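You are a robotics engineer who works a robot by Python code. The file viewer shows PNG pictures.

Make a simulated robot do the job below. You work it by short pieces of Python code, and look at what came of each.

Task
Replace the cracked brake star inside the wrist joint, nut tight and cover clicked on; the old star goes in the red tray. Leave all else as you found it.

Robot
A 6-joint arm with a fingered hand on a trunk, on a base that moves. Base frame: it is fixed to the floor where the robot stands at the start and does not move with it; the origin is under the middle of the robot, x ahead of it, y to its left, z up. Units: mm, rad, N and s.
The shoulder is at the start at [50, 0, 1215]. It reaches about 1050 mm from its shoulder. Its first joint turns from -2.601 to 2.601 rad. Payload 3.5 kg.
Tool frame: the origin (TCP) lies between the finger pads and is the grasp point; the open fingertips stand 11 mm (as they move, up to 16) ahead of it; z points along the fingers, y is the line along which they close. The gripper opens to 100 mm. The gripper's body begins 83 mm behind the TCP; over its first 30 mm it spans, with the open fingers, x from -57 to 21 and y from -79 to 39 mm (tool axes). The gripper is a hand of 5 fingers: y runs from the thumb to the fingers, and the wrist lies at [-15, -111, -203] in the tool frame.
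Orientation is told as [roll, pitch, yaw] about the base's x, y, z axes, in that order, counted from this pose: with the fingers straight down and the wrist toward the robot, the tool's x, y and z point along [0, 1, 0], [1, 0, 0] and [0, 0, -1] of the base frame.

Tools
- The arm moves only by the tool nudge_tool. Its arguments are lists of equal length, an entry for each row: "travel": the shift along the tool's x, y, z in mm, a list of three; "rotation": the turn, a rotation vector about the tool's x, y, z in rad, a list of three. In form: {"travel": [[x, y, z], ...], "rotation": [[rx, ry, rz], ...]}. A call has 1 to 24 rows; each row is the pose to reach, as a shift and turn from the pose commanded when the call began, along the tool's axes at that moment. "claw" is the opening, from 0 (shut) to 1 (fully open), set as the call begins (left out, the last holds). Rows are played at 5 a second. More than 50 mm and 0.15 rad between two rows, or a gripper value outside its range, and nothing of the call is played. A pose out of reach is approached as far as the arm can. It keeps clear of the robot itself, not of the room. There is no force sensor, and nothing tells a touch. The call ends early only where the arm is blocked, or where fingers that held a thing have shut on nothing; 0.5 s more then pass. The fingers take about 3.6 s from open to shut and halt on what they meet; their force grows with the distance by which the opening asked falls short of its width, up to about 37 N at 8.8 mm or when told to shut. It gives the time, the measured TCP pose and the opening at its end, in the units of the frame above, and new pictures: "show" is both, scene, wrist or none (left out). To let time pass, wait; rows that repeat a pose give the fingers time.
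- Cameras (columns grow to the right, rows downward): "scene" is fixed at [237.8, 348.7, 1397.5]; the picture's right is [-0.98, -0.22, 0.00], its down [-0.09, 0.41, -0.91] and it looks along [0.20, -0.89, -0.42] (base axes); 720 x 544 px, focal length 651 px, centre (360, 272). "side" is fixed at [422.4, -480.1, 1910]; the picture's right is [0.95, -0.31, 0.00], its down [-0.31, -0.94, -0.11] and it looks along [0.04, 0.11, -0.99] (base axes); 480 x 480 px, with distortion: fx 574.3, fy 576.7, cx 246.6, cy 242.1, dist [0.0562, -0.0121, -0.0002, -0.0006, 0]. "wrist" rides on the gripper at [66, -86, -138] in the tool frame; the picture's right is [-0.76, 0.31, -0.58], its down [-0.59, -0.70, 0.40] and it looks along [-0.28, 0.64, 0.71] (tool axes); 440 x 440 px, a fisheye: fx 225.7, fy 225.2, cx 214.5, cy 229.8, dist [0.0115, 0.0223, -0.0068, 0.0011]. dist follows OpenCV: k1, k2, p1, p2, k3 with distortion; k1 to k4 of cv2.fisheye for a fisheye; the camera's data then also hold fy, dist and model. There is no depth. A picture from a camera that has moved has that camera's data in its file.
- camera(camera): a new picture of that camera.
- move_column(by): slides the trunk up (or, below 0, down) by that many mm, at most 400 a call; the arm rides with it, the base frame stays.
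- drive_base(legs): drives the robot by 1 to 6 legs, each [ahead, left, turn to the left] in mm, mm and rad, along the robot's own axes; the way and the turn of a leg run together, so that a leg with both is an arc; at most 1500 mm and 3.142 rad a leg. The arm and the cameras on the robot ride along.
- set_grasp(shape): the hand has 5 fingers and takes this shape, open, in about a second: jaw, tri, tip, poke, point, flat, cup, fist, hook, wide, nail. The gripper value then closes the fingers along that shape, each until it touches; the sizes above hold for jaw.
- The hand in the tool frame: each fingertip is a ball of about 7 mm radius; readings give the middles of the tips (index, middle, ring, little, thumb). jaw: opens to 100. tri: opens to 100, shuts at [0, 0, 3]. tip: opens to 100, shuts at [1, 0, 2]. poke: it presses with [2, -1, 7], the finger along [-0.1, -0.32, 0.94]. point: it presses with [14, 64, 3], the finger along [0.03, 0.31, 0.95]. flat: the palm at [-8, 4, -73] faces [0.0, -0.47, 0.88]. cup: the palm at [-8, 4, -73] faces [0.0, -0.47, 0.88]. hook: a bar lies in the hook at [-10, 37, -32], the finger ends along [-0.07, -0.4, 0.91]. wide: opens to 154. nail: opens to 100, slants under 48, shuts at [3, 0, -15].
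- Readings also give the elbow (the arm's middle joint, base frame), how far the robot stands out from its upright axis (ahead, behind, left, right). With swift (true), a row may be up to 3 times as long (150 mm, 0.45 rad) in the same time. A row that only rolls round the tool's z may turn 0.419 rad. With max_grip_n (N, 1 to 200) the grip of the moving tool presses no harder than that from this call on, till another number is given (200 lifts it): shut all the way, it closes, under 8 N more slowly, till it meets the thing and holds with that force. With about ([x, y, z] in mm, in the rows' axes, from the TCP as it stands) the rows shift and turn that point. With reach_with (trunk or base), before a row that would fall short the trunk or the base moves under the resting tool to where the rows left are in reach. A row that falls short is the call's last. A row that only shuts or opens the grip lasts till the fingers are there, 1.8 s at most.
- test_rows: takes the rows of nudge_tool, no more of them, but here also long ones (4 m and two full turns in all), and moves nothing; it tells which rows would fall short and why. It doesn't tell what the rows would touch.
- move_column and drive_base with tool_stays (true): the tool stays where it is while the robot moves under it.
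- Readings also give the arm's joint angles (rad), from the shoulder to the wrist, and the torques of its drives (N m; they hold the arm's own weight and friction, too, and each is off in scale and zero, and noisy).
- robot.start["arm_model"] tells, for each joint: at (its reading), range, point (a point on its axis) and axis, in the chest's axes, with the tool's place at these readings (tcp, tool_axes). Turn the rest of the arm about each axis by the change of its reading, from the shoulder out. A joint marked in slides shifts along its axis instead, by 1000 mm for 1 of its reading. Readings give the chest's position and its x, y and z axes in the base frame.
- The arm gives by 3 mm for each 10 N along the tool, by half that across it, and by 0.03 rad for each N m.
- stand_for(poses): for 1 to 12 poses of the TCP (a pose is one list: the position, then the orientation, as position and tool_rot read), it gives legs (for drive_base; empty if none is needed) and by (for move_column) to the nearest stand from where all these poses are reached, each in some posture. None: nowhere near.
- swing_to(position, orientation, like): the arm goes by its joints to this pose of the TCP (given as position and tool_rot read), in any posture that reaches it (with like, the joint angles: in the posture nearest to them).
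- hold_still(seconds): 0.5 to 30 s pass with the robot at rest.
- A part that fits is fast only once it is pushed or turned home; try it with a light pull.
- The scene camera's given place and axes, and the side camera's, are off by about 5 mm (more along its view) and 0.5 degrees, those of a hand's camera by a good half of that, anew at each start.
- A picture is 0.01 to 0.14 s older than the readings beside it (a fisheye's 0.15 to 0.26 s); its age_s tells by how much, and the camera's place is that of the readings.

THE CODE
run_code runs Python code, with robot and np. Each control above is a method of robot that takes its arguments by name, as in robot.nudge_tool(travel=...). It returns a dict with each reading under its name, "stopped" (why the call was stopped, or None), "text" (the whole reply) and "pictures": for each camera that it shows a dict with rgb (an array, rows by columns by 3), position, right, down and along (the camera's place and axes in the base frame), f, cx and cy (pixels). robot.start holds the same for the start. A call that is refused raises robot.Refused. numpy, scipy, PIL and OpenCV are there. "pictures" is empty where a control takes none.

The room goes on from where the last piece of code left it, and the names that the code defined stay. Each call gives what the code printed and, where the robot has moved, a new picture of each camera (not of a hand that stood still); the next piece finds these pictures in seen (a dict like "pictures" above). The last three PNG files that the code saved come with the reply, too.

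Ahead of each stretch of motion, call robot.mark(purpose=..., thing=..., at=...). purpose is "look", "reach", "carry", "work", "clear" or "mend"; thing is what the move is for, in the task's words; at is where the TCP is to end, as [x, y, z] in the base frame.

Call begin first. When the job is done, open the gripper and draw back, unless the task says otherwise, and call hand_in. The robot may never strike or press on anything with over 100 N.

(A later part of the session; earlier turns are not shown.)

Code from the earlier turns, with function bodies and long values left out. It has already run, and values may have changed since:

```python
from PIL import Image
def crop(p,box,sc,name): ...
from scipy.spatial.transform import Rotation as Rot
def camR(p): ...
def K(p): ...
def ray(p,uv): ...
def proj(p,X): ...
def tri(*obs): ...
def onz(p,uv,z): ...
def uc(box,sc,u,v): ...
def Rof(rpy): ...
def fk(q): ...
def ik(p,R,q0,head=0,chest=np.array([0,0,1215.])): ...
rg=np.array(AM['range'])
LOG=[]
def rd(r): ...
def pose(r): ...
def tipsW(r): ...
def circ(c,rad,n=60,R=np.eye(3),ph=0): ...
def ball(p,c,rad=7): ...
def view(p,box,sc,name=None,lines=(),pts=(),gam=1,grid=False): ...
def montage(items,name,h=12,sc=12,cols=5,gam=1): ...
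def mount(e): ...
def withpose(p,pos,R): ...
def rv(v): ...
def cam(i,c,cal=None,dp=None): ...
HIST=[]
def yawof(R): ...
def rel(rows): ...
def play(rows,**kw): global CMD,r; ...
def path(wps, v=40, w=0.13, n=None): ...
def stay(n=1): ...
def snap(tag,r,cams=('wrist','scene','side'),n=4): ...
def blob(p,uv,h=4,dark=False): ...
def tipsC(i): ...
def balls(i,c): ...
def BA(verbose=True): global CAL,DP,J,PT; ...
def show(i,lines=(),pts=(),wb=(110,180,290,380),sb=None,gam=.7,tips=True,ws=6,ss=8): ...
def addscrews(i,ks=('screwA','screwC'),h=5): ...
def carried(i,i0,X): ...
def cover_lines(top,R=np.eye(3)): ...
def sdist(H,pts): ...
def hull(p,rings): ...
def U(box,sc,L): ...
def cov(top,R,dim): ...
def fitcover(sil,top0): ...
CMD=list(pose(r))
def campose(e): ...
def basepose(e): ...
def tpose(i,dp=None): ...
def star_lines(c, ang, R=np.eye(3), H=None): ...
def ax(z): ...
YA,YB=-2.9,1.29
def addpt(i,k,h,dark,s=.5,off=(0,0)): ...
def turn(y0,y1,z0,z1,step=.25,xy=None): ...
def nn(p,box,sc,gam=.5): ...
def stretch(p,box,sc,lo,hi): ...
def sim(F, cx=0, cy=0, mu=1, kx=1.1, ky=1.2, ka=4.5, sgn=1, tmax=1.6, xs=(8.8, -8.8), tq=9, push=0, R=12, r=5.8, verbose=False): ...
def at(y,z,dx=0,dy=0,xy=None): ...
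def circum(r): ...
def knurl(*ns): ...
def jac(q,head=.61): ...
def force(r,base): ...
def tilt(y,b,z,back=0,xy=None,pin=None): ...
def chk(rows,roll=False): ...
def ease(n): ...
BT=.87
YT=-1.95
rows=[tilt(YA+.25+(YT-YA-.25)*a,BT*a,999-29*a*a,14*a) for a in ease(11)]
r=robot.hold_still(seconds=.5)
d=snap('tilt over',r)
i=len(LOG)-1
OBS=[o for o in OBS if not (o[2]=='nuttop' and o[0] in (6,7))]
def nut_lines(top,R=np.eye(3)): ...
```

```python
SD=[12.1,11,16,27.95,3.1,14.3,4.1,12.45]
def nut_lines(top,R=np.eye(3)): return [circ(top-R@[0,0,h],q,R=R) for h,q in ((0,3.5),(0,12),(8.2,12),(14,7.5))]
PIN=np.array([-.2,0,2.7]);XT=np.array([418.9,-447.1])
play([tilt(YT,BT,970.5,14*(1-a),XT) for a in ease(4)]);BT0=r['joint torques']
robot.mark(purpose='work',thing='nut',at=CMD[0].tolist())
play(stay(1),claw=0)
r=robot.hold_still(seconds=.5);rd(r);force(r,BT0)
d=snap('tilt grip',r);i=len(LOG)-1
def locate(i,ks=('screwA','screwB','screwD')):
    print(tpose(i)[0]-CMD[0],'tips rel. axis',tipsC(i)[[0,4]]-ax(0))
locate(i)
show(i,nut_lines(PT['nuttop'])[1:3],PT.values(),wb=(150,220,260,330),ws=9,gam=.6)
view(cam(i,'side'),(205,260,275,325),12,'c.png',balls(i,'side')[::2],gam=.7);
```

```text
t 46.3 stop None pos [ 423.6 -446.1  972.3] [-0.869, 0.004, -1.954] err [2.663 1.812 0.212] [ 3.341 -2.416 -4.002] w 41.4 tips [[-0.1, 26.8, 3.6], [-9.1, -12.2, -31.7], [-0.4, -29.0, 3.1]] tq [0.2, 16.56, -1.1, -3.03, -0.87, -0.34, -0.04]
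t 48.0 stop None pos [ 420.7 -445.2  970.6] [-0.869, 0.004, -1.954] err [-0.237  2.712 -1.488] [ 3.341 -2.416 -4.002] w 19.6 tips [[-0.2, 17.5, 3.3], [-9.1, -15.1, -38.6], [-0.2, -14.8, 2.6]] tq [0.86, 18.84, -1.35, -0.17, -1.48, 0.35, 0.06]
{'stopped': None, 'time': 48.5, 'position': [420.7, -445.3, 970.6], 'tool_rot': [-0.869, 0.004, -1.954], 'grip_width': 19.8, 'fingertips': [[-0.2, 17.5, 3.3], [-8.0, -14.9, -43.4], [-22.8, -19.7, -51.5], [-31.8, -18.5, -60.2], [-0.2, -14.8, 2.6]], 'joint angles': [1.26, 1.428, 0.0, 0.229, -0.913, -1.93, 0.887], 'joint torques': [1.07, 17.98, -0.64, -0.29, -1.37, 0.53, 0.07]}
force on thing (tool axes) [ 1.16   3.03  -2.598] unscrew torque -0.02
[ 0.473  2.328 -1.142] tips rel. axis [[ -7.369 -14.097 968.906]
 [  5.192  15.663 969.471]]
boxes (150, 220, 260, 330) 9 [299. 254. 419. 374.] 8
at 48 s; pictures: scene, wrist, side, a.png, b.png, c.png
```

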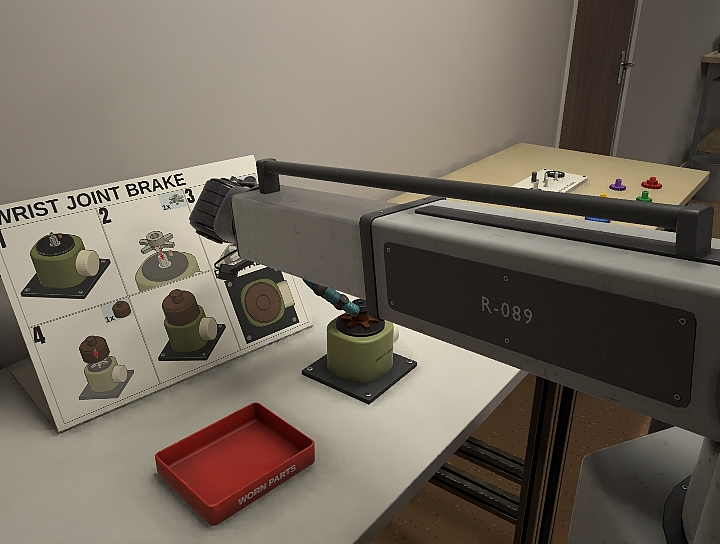

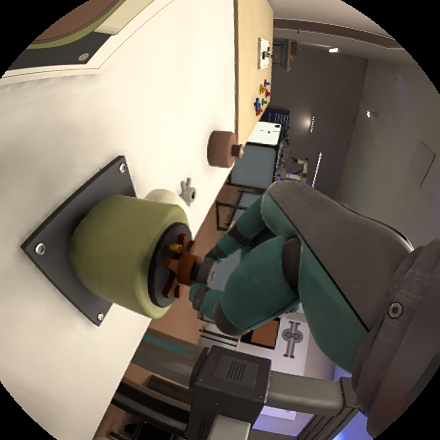

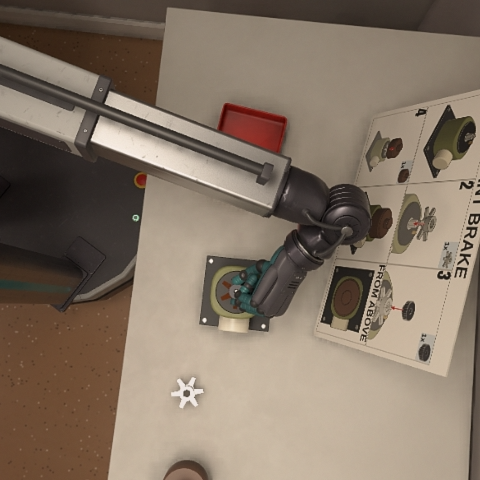

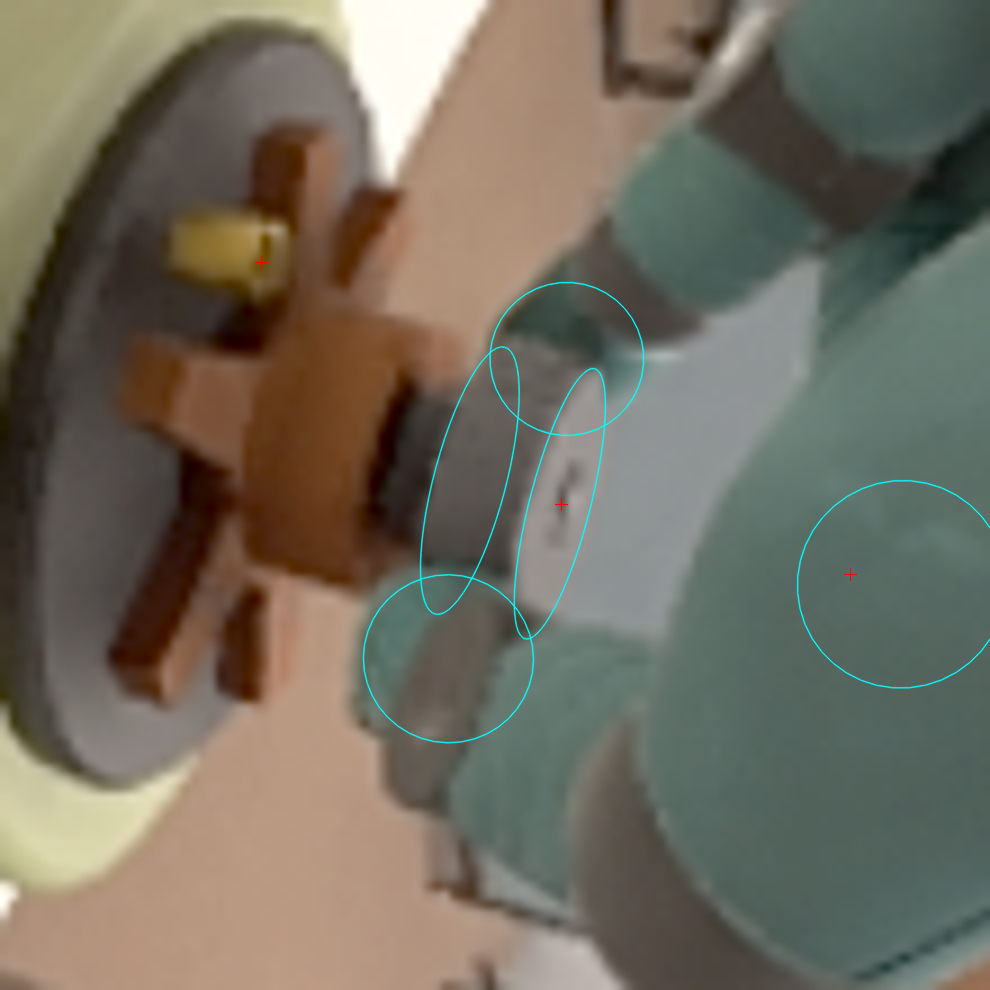

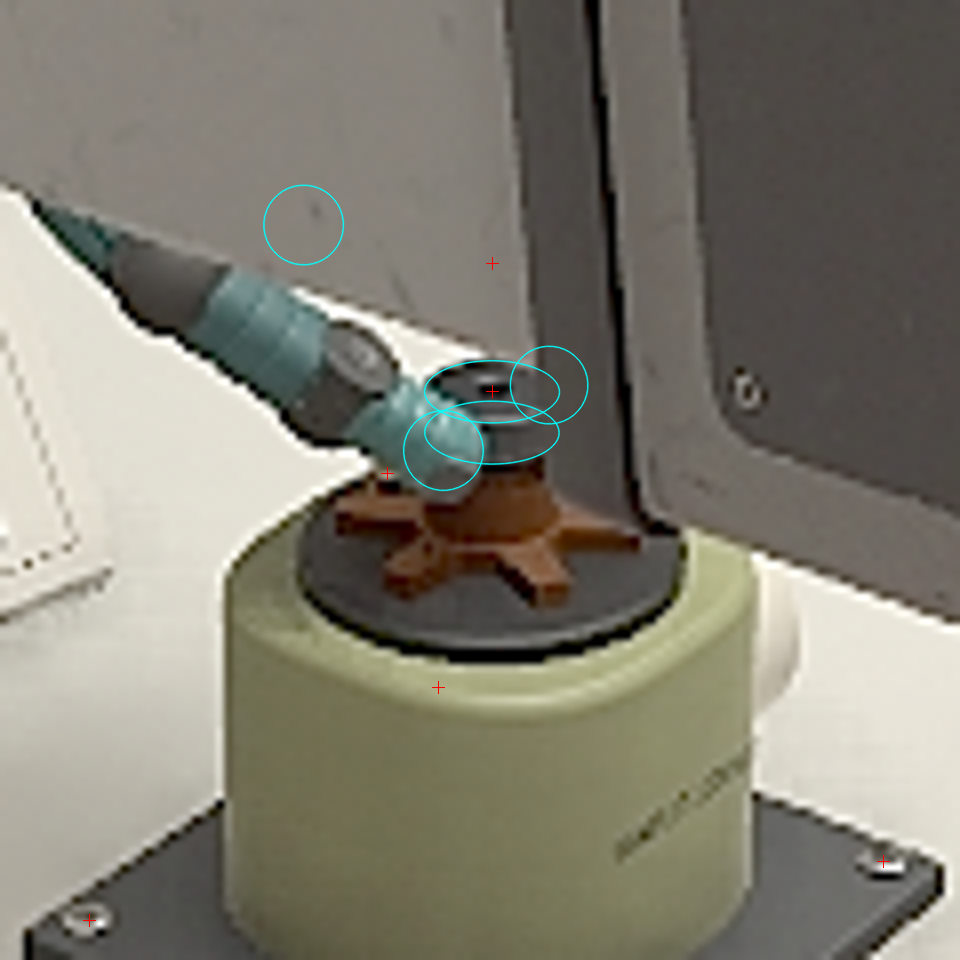

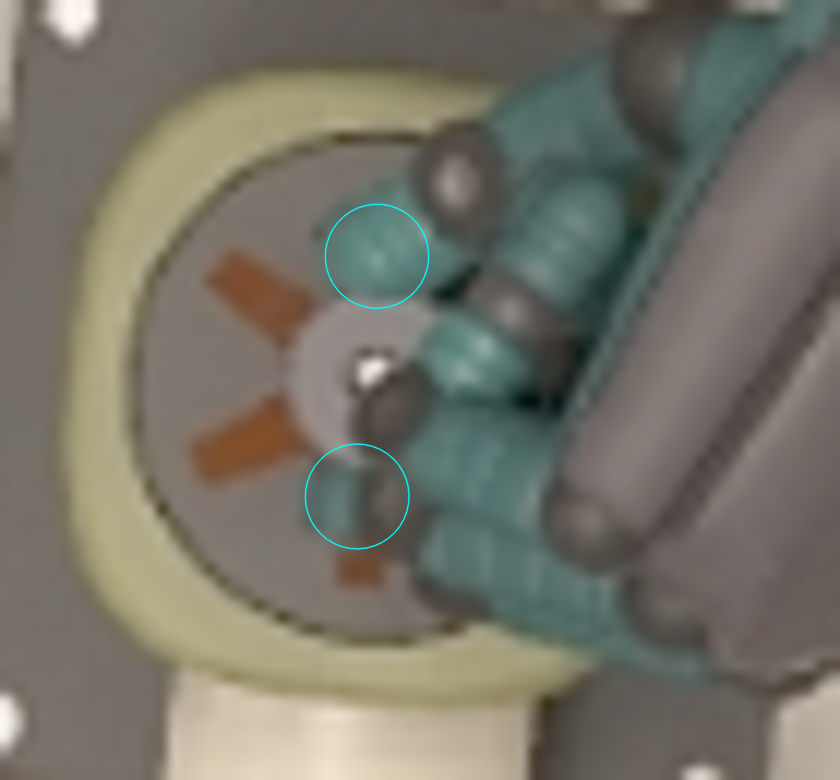

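```python
PIN=np.array([-.2,.6,2.7]);XT2=XT+(Rof([0,0,YT])@[0,.6,0])[:2]*0
play(chk([tilt(YT+.55*a,BT,970.5+.4*a,0,XT) for a in ease(6)]))
r=robot.hold_still(seconds=.5);rd(r);force(r,BT0)
d=snap('tilt turn',r);i=len(LOG)-1;locate(i);knurl(i-1,i)
show(i,nut_lines(PT['nuttop'])[1:3],PT.values(),wb=(150,220,260,330),ws=9,gam=.6)
view(cam(i,'side'),(205,260,275,325),12,'c.png',balls(i,'side')[::2],gam=.7);
```

```text
t 50.0 stop None pos [ 425.2 -443.4  973.9] [-0.873, 0.004, -1.408] err [4.241 2.736 1.412] [ 3.446  3.622 -7.994] w 21.0 tips [[-0.2, 17.5, 3.3], [-7.5, -15.4, -49.3], [3.8, -13.0, 1.6]] tq [3.94, 16.25, -1.0, -2.31, -2.78, 0.27, -0.1]
{'stopped': None, 'time': 50.5, 'position': [425.3, -443.5, 973.9], 'tool_rot': [-0.873, 0.004, -1.408], 'grip_width': 21.0, 'fingertips': [[-0.2, 17.5, 3.3], [-7.5, -15.4, -49.3], [-23.3, -19.4, -54.4], [-30.6, -16.9, -62.3], [3.8, -13.0, 1.6]], 'joint angles': [1.197, 1.41, 0.0, 0.14, -1.03, -1.527, 0.627], 'joint torques': [5.23, 16.99, -1.23, -2.63, -2.62, 0.32, -0.06]}
force on thing (tool axes) [-4.091  8.466  3.63 ] unscrew torque -0.06
[4.318 2.927 0.865] tips rel. axis [[  5.709 -14.177 971.325]
 [  4.578  16.553 969.459]]
17
[[210 208 213 215 230 251 255 255 143  72 113 101  90  84  85  22  33]
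 [209 218 237 223 166  94   0   1   7  19  20  50  81 108  95  20  33]
 [228 253 154   0   1  12  23  26  26  29  31  33  32  26  56  28  31]
 [234  55   0  24  32  34  32  60 108  98  55  42  41  38  38  31  32]
 [137  47   8  29  33  34  34  27   0   0   0   2  38  40  40  31  33]
 [ 91 128 116   7  17  27  35  32   9  12   7  30  46  38  42  34  33]
 [184 106  91 129 119 128  46  18  27  29  31  28  34  35  70  48  32]
 [112 104  72 185 101 118 117  66  69  90  87  91  92  73  41  29  33]
 [ 79  88 112 135 103 107  97 122   0   8  15  16  21  23  28  32  34]
 [ 47  44  46  53  92  94  65  69  42  24  34  44  27  25  16   2  37]
 [ 42  47  34  37  27  40  69  68   0   0   0   0   2   7   3   5  40]]
18
[[31 29 30 29 29 30 33  4  0 70 52 55 55 51 55 56 58]
 [31 30 31 30 29 28 32 11  0 56 55 53 54 54 57 55 56]
 [29 29 31 29 28 29 32 15  0 58 56 52 54 55 53 56 56]
 [29 31 31 30 29 28 30 25  0 47 56 54 54 53 53 56 55]
 [30 30 30 30 29 29 30 26  0 37 58 53 54 55 55 55 55]
 [31 31 31 29 29 28 29 27  0 41 59 53 54 54 55 56 56]
 [31 30 30 30 30 28 28 31  0 20 62 53 52 55 55 56 56]
 [31 30 29 30 29 29 27 32  1  0 66 55 55 53 55 56 55]
 [30 30 31 30 28 29 28 33  7  0 68 55 53 55 55 57 55]
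 [31 32 31 31 29 28 29 31 26  0 38 58 54 54 53 53 56]
 [31 32 31 30 29 29 28 29 30  0 34 60 54 52 54 54 55]]
boxes (150, 220, 260, 330) 9 [296. 253. 416. 373.] 8
at 50 s; pictures: scene, wrist, side, a.png, b.png, c.png
```

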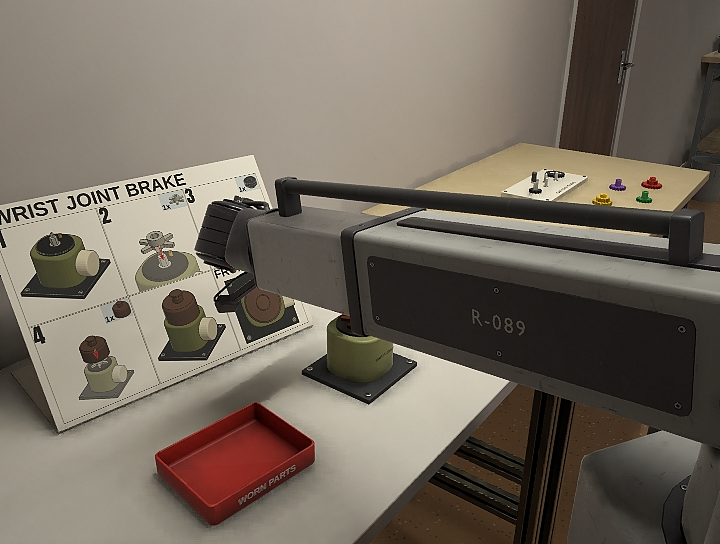

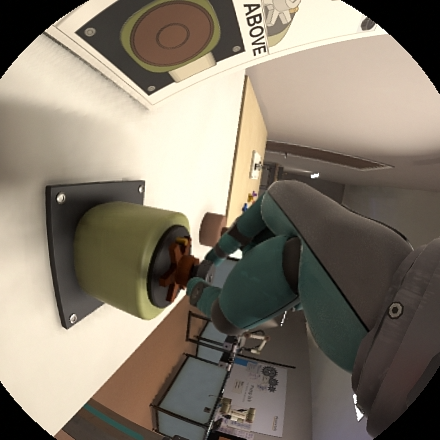

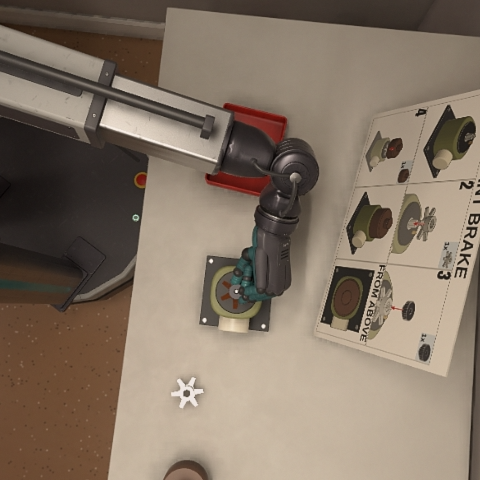

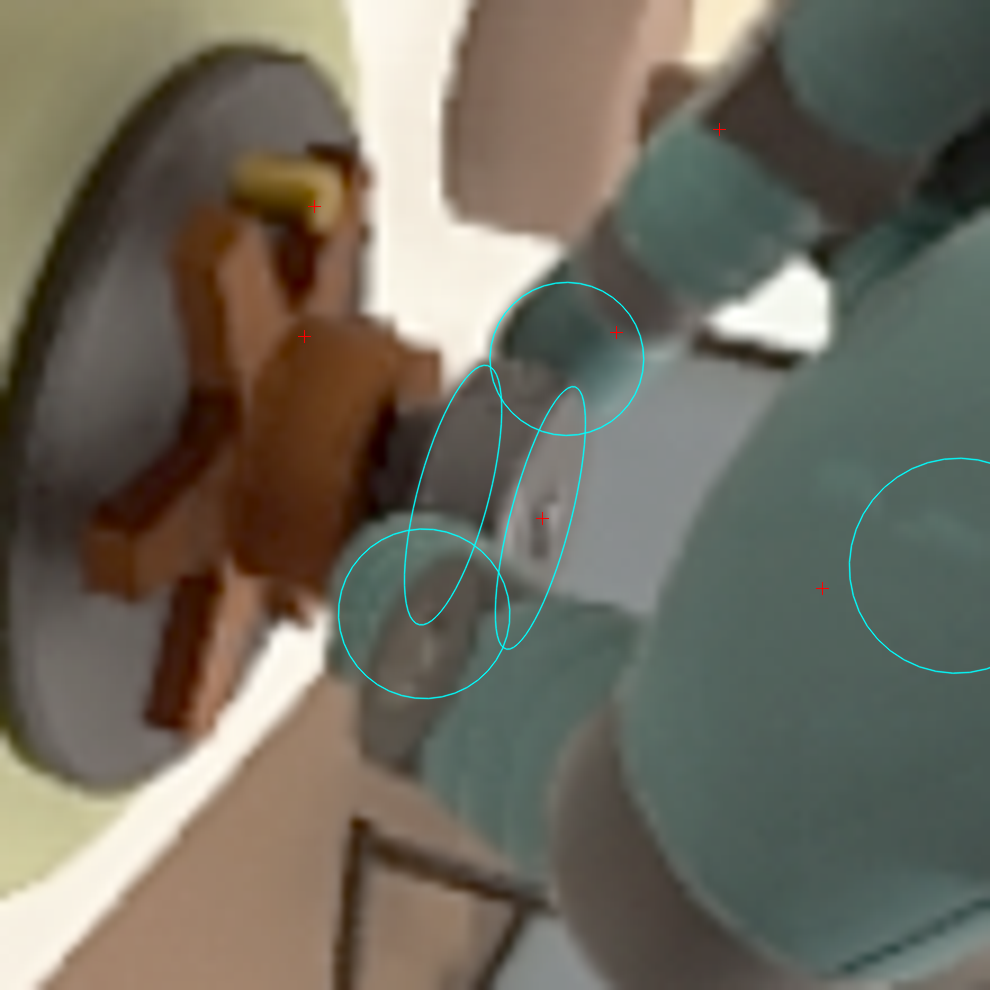

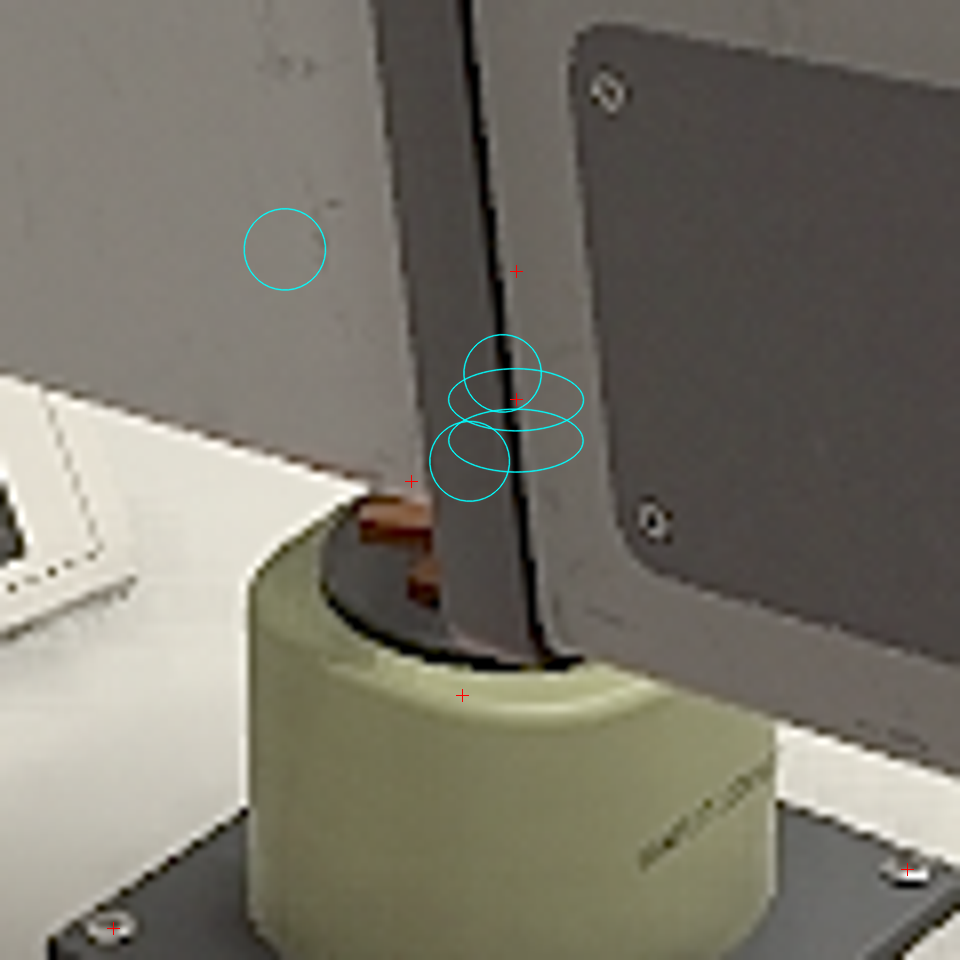

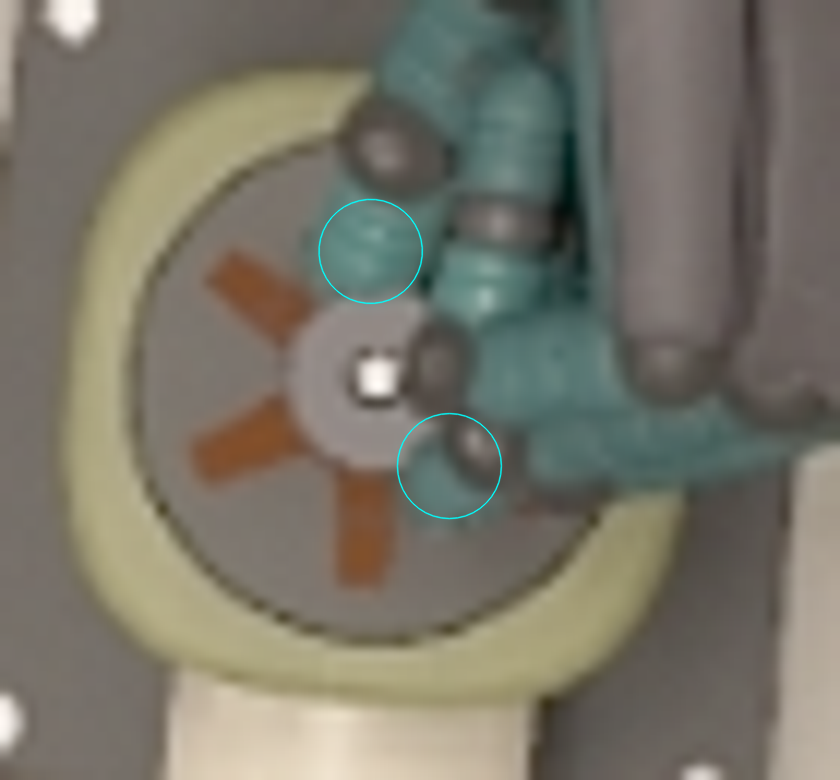

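```python
Image.fromarray(np.hstack([stretch(LOG[n]['wrist'],(178,246,224,300),17,0,130) for n in (17,18)])).save('a.png')
Image.fromarray(np.hstack([stretch(LOG[n]['side'],(220,275,254,309),15,20,200) for n in (5,16,18)])).save('b.png')
```

```text
at 50 s; pictures: a.png, b.png
```

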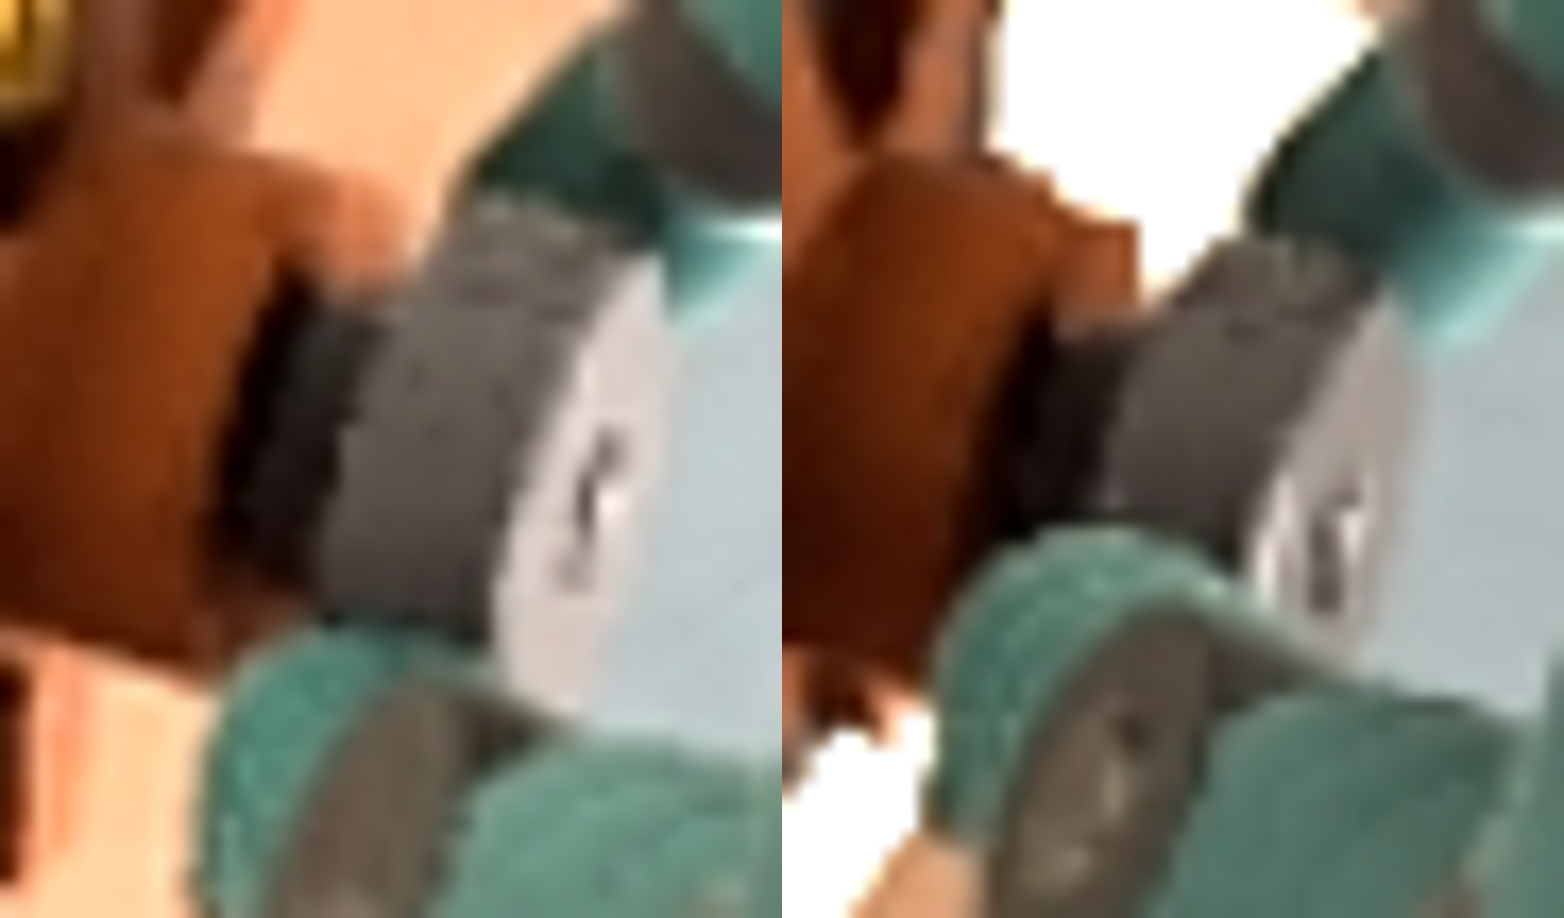

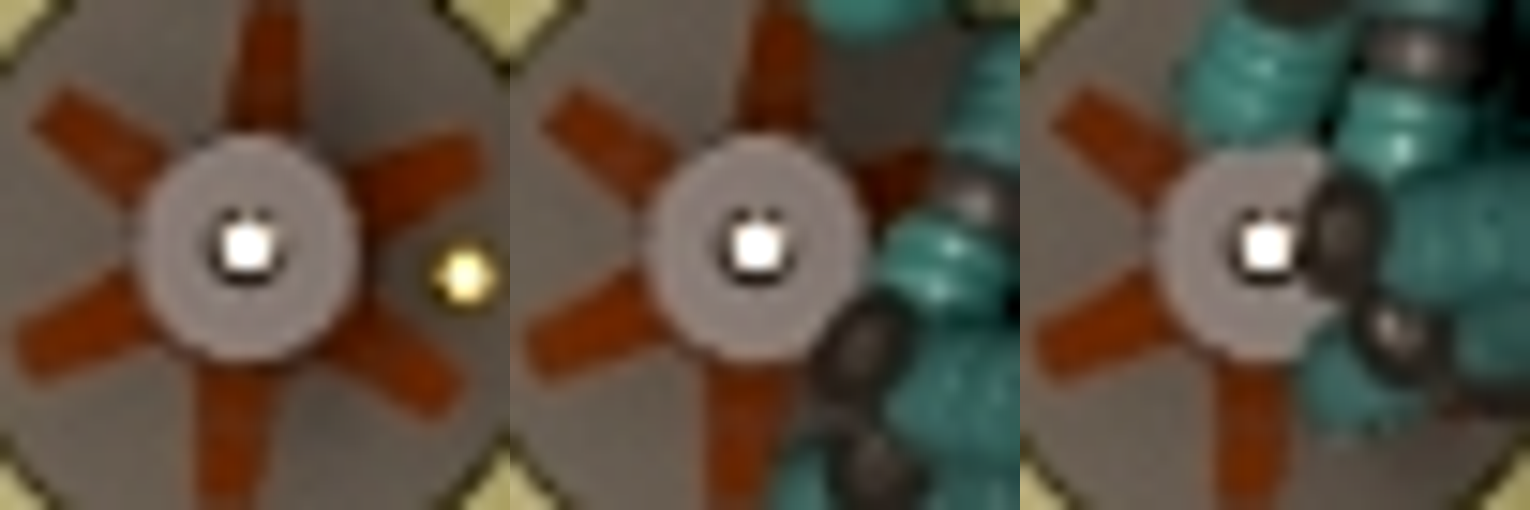

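```python
TQ=[]
for k in range(4):
    h=robot.hold_still(seconds=.5);TQ.append(h['joint torques'])
rd(h);print(np.mean(TQ,0),np.std(TQ,0))
d=snap('tilt hold',h,n=6)
a=LOG[18]['wrist']['rgb'].astype(float);b=d['wrist']['rgb'].astype(float);b*=a[200:340,140:280].mean()/b[200:340,140:280].mean()
q=dict(d['wrist']);q['rgb']=np.clip(128+4*(b-a),0,255).astype(np.uint8);view(q,(140,200,280,340),6,'a.png')
for c_,h_ in HIST: print(h_['time'],h_['joint angles'],h_['joint torques'])
```

```text
{'stopped': None, 'time': 52.5, 'position': [426.5, -444.1, 972.4], 'tool_rot': [-0.872, -0.004, -1.403], 'grip_width': 21.3, 'fingertips': [[0.5, 16.1, 3.7], [-7.5, -15.4, -49.3], [-23.3, -19.4, -54.4], [-30.6, -16.9, -62.3], [1.8, -13.9, 1.2]], 'joint angles': [1.194, 1.408, 0.0, 0.141, -1.033, -1.522, 0.63], 'joint torques': [6.88, 16.39, -1.06, -9.14, -3.27, -1.27, -0.35]}
[ 5.3   16.203 -1.178 -5.008 -2.855 -0.18  -0.198] [0.957 0.142 0.268 2.389 0.244 0.631 0.09 ]
5.0 [1.674, 1.59, 0.0, 0.093, 0.623, -1.407, -1.316] [0.21, 13.99, -0.69, 1.17, 0.86, 0.14, -0.03]
6.2 [1.688, 1.539, 0.0, 0.098, 0.623, -1.37, -1.347] [-0.34, 14.2, -1.13, -0.45, 0.78, 0.27, -0.06]
8.9 [1.686, 1.539, 0.0, 0.098, 0.623, -1.37, -1.349] [1.63, 16.26, -1.0, 0.62, 0.53, 0.49, -0.14]
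11.4 [1.686, 1.644, 0.0, 0.101, 0.613, -1.454, -1.286] [-0.49, 14.84, -1.22, 2.82, 0.8, 0.25, -0.08]
14.8 [1.894, 1.426, 0.0, 0.246, 0.71, -1.229, -1.73] [-0.36, 18.13, -1.22, -4.03, 0.83, 0.08, 0.08]
20.1 [1.339, 1.543, 0.0, 0.169, -0.553, -1.899, 2.089] [-0.32, 14.85, -1.8, -0.34, -0.6, -0.44, -0.07]
21.2 [1.337, 1.513, 0.0, 0.171, -0.548, -1.873, 2.103] [0.1, 15.56, -1.38, -1.27, -0.67, -0.45, -0.05]
22.5 [1.337, 1.513, 0.0, 0.171, -0.548, -1.871, 2.103] [0.14, 15.49, -1.41, -2.79, -0.8, -1.0, -0.04]
26.7 [1.623, 1.518, 0.0, 0.206, 0.497, -1.941, -2.218] [-1.04, 15.9, -1.06, 12.96, 0.77, 3.42, -0.63]
28.0 [1.621, 1.518, 0.0, 0.209, 0.496, -1.937, -2.222] [0.01, 16.7, -0.8, -1.28, 0.59, -0.63, -0.01]
31.0 [1.337, 1.511, 0.0, 0.169, -0.545, -1.862, 2.11] [0.48, 15.1, -1.36, -2.04, -0.58, -0.44, -0.02]
33.1 [1.337, 1.51, 0.0, 0.169, -0.546, -1.864, 2.105] [0.97, 15.75, -1.37, -4.48, -1.08, -0.99, 0.0]
34.1 [1.326, 1.506, 0.0, 0.152, -0.593, -1.775, 1.95] [5.13, 19.94, -1.06, 16.24, -3.56, 4.24, 0.58]
35.0 [1.321, 1.503, 0.0, 0.14, -0.621, -1.7, 1.833] [3.76, 24.21, -1.19, 34.19, -4.11, 8.92, 1.1]
37.9 [1.36, 1.511, 0.0, 0.187, -0.541, -1.883, 2.131] [-8.8, 17.39, -0.66, -2.63, 1.44, -1.2, -0.29]
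40.1 [1.337, 1.511, 0.0, 0.171, -0.543, -1.869, 2.107] [-0.57, 15.26, -1.09, -1.76, -0.59, -0.45, -0.04]
41.2 [1.321, 1.555, 0.0, 0.141, -0.614, -1.773, 1.881] [-0.65, 14.79, -1.21, 0.04, -0.83, -0.1, 0.09]
44.7 [1.257, 1.443, 0.0, 0.237, -0.918, -1.944, 0.873] [-0.83, 16.71, -1.09, -3.92, -0.8, -0.33, 0.05]
46.3 [1.262, 1.428, 0.0, 0.229, -0.913, -1.93, 0.885] [0.2, 16.56, -1.1, -3.03, -0.87, -0.34, -0.04]
48.0 [1.26, 1.428, 0.0, 0.229, -0.913, -1.93, 0.887] [0.86, 18.84, -1.35, -0.17, -1.48, 0.35, 0.06]
50.0 [1.197, 1.41, 0.0, 0.14, -1.03, -1.527, 0.627] [3.94, 16.25, -1.0, -2.31, -2.78, 0.27, -0.1]
at 53 s; pictures: scene, wrist, side, a.png
```

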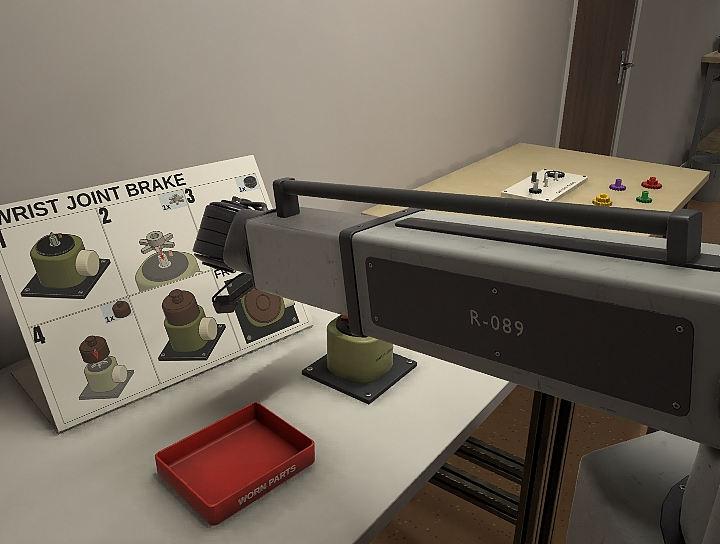

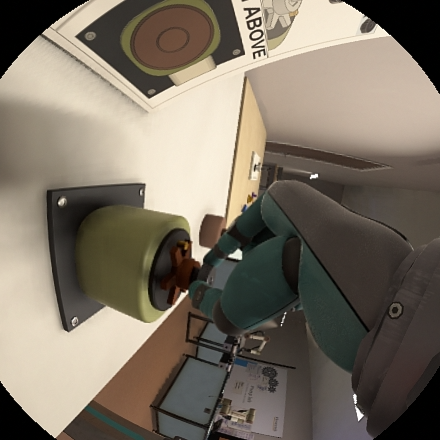

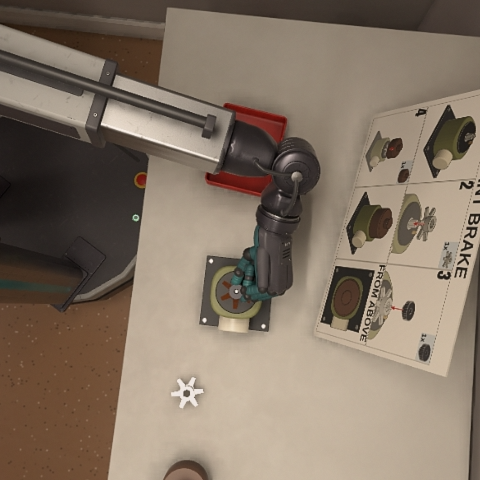

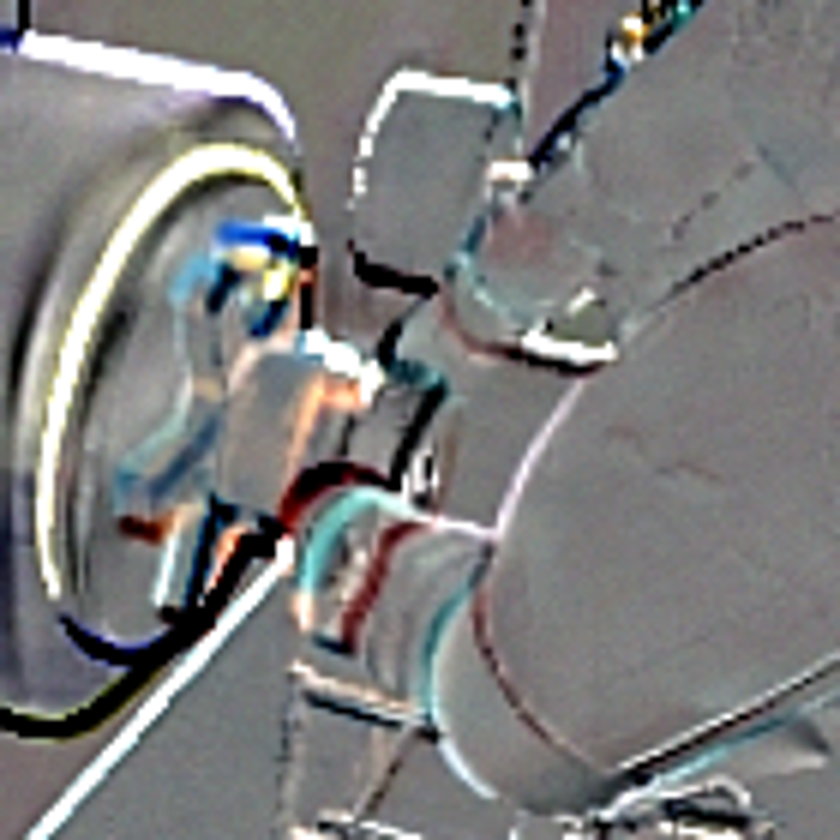

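```python
B14=[0,15.1,0,-2.8,-.87,-.3,0]
for k in range(8):
    h=robot.hold_still(seconds=.5);print(h['time'],h['position'],h['grip_width'],h['fingertips'][0],h['fingertips'][4],h['joint torques']);force(h,B14)
r=h;d=snap('tilt hold2',h,n=3);i=len(LOG)-1;locate(i)
Image.fromarray(np.hstack([view(cam(n,'side'),(215,265,260,320),11,None,balls(n,'side')[::2],gam=.7) for n in (17,19,i)])).save('b.png')
view(cam(i,'wrist'),(150,220,260,330),8,'a.png',gam=.6);
```

```text
53.0 [426.5, -444.0, 972.3] 21.3 [0.5, 16.1, 3.7] [0.8, -14.0, 1.2] [7.19, 15.86, -1.04, -9.14, -3.03, -1.36, -0.39]
force on thing (tool axes) [-10.013   4.688   6.157] unscrew torque 0.07
53.5 [426.5, -444.0, 972.3] 21.3 [0.5, 16.1, 3.7] [0.8, -14.0, 1.2] [7.73, 15.75, -1.47, -9.53, -3.08, -1.33, -0.44]
force on thing (tool axes) [-10.247   5.166   6.809] unscrew torque 0.12
54.0 [426.5, -444.0, 972.3] 21.3 [0.5, 16.1, 3.7] [0.8, -14.0, 1.2] [7.75, 16.13, -1.39, -9.44, -3.03, -1.34, -0.32]
force on thing (tool axes) [-10.295   5.02    6.48 ] unscrew torque -0.03
54.6 [426.5, -444.0, 972.3] 21.3 [0.5, 16.1, 3.7] [0.8, -14.0, 1.2] [6.9, 15.69, -1.1, -8.98, -3.0, -1.33, -0.4]
force on thing (tool axes) [-9.723  4.564  6.024] unscrew torque 0.1
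55.1 [426.5, -444.0, 972.3] 21.3 [0.5, 16.1, 3.7] [0.8, -14.0, 1.2] [7.86, 15.77, -1.31, -9.2, -3.11, -1.31, -0.39]
force on thing (tool axes) [-10.233   5.481   6.883] unscrew torque 0.07
55.6 [426.5, -444.0, 972.3] 21.3 [0.5, 16.1, 3.7] [0.8, -14.0, 1.2] [7.19, 15.62, -1.1, -9.62, -3.03, -1.49, -0.38]
force on thing (tool axes) [-10.235   4.293   6.455] unscrew torque 0.04
56.1 [426.5, -444.0, 972.3] 21.3 [0.5, 16.1, 3.7] [0.8, -14.0, 1.2] [8.07, 16.31, -1.47, -9.52, -2.99, -1.34, -0.44]
force on thing (tool axes) [-10.371   5.148   6.659] unscrew torque 0.12
56.6 [426.7, -444.0, 972.2] 21.4 [0.5, 16.1, 3.7] [0.8, -14.0, 1.2] [7.39, 16.0, -0.73, -9.63, -3.25, -1.52, -0.38]
force on thing (tool axes) [-10.99    4.655   6.179] unscrew torque 0.02
[6.886 1.869 0.216] tips rel. axis [[  8.286 -13.838 969.953]
 [  5.331  16.193 971.293]]
at 57 s; pictures: scene, wrist, side, b.png, a.png
```

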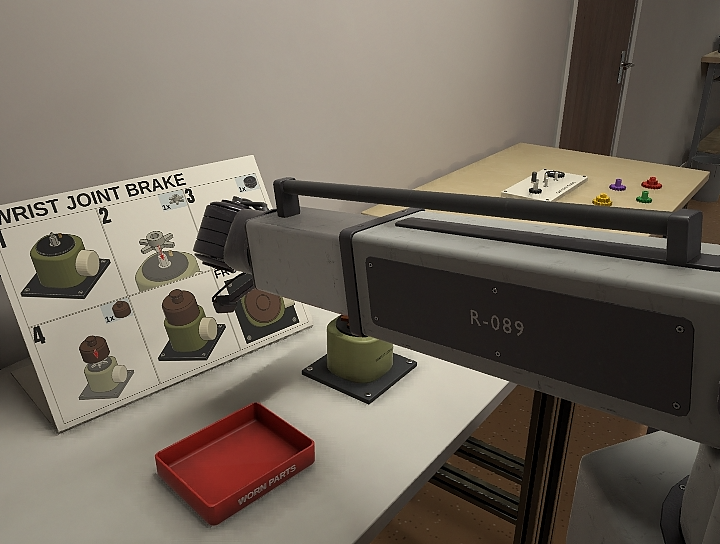

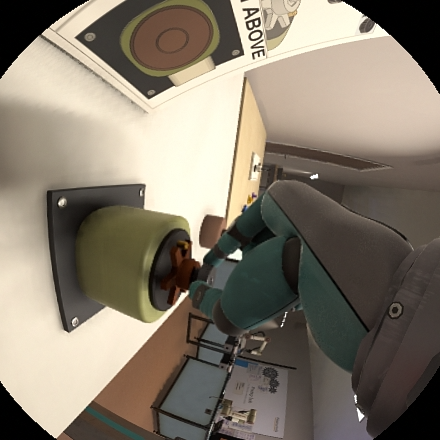

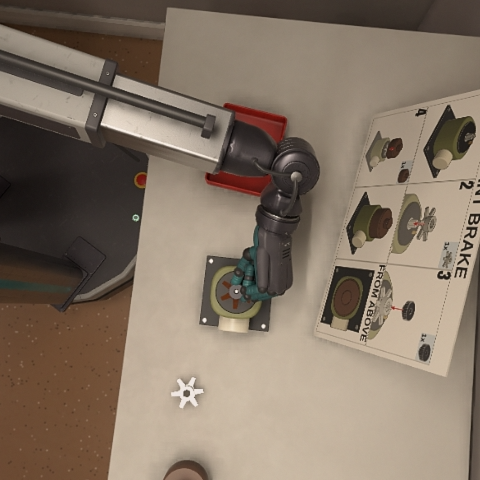

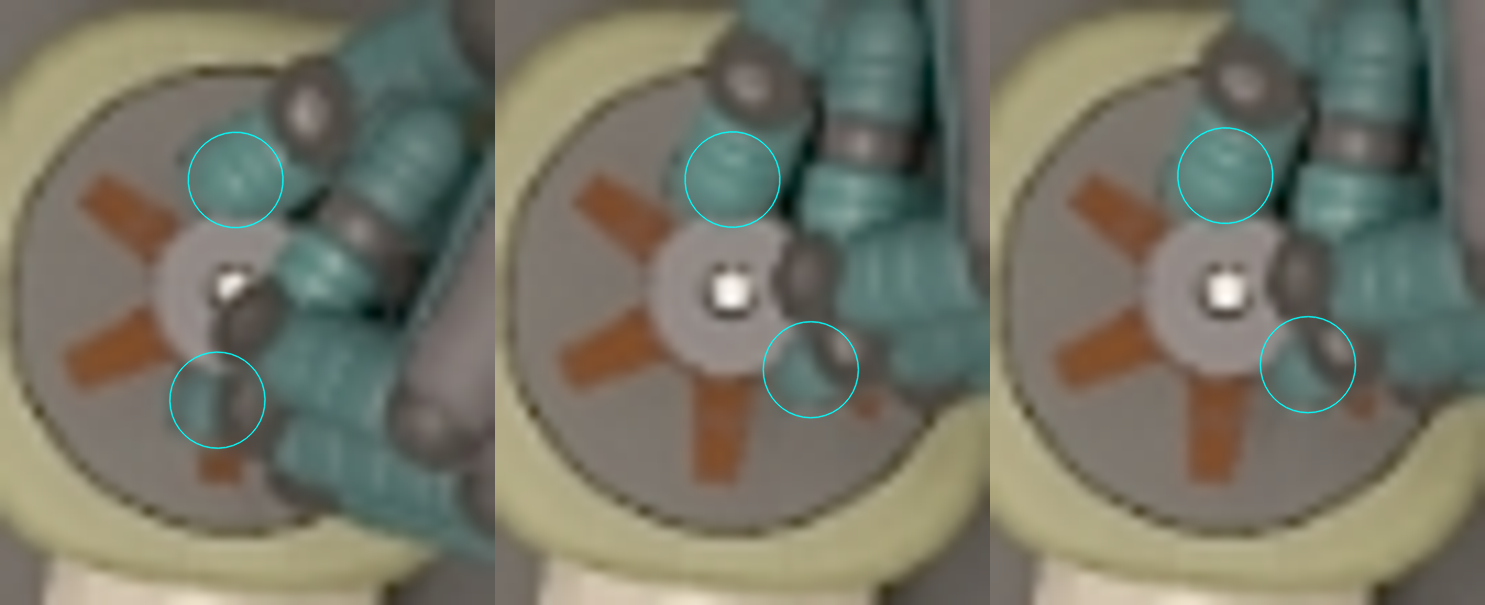

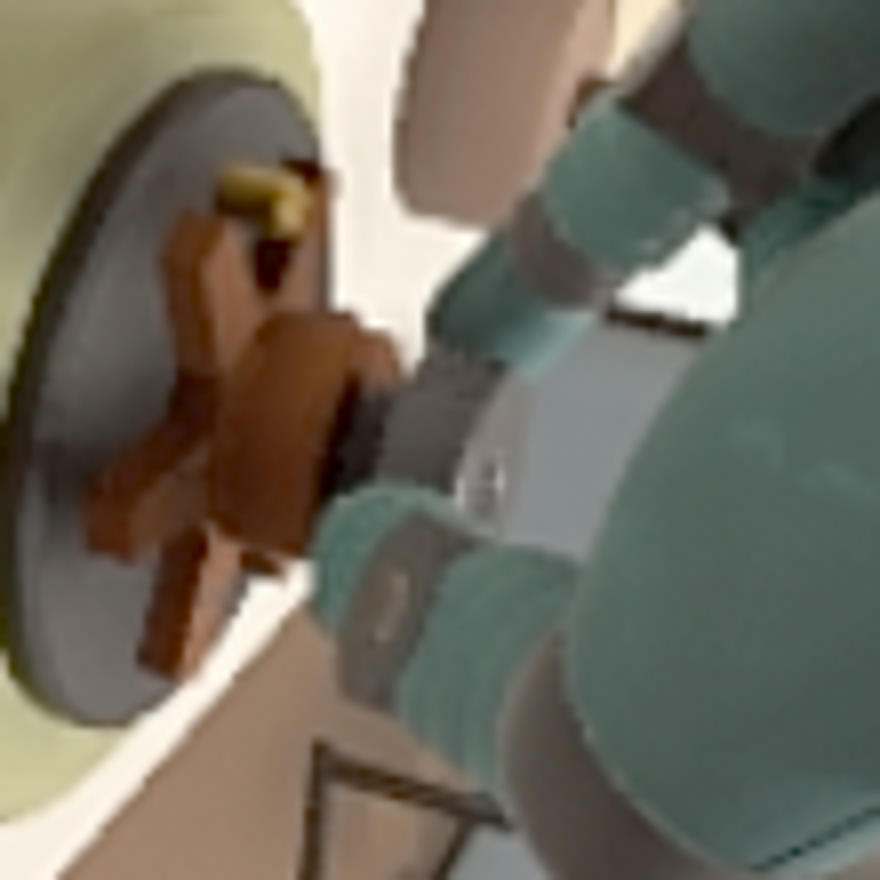

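```python
b=1.33;q=np.array(r['joint angles']);ok=[]
for y in np.arange(-2.,0,.05):
    p,R=tilt(y,b,970);q=ik(p,R,q,.61)
    if not ((q<rg[:,0]+[0,0,-1,.006,0,.02,0])|(q>rg[:,1]+1e-3)).any(): ok.append(round(y,2))
print(ok[0],ok[-1])
PIN=np.array([-.2,.3,2.9]);BT2=1.33;YT2=-1.6
robot.mark(purpose='mend',thing='nut',at=tilt(YT2,BT2,970)[0].tolist())
play(stay(1),claw=.36)
play(chk([tilt(-1.4+(YT2+1.4)*a,BT+(BT2-BT)*a,970.7,0,XT) for a in ease(6)]))
TQ=[robot.hold_still(seconds=.5) for _ in range(2)];r=TQ[-1];rd(r);BT0=np.mean([t['joint torques'] for t in TQ],0)
d=snap('flat open',r);i=len(LOG)-1;locate(i)
show(i,nut_lines(PT['nuttop'])[1:3],PT.values(),wb=(150,220,260,330),ws=9,gam=.6)
view(cam(i,'side'),(205,260,275,325),12,'b.png',balls(i,'side')[::2],gam=.7);
montage([(k,d['wrist'],proj(cam(i,'wrist'),PT[k])[0]) for k in ('screwA','screwB','screwD','nuttop','pin','cov2')],'c.png',cols=3,sc=14,gam=.7)
```

```text
-1.75 -0.55
t 58.1 stop None pos [ 421.7 -446.   972.9] [-0.871, 0.0, -1.405] err [0.741 0.136 0.412] [-0.168  0.986 -5.   ] w 37.0 tips [[0.2, 28.3, 3.9], [-9.3, -11.3, -33.3], [-0.6, -26.9, 2.9]] tq [-0.44, 14.93, -0.88, -4.15, -1.01, -0.1, -0.02]
t 59.9 stop None pos [ 423.5 -445.8  970.9] [-1.327, -0.002, -1.602] err [ 1.728  1.084 -0.297] [-2.09  -2.938 -1.997] w 39.3 tips [[0.3, 26.1, 3.6], [-8.8, -10.8, -32.0], [-0.6, -26.9, 2.9]] tq [0.01, 16.89, -0.76, -6.82, -1.04, -0.39, -0.02]
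{'stopped': None, 'time': 60.9, 'position': [423.5, -445.9, 971.0], 'tool_rot': [-1.327, -0.002, -1.602], 'grip_width': 39.3, 'fingertips': [[0.3, 26.1, 3.6], [-8.8, -10.8, -32.0], [-23.5, -15.3, -41.9], [-33.8, -14.7, -49.5], [-0.6, -26.9, 2.9]], 'joint angles': [1.176, 1.314, 0.0, 0.23, -1.278, -1.876, 0.489], 'joint torques': [-0.62, 16.27, -1.14, -7.11, -1.06, -0.46, -0.06]}
[ 1.895  1.261 -0.167] tips rel. axis [[ -0.357 -24.881 969.919]
 [  1.763  28.081 970.86 ]]
boxes (150, 220, 260, 330) 9 [297. 254. 417. 374.] 8
at 61 s; pictures: scene, wrist, side, a.png, b.png, c.png
```

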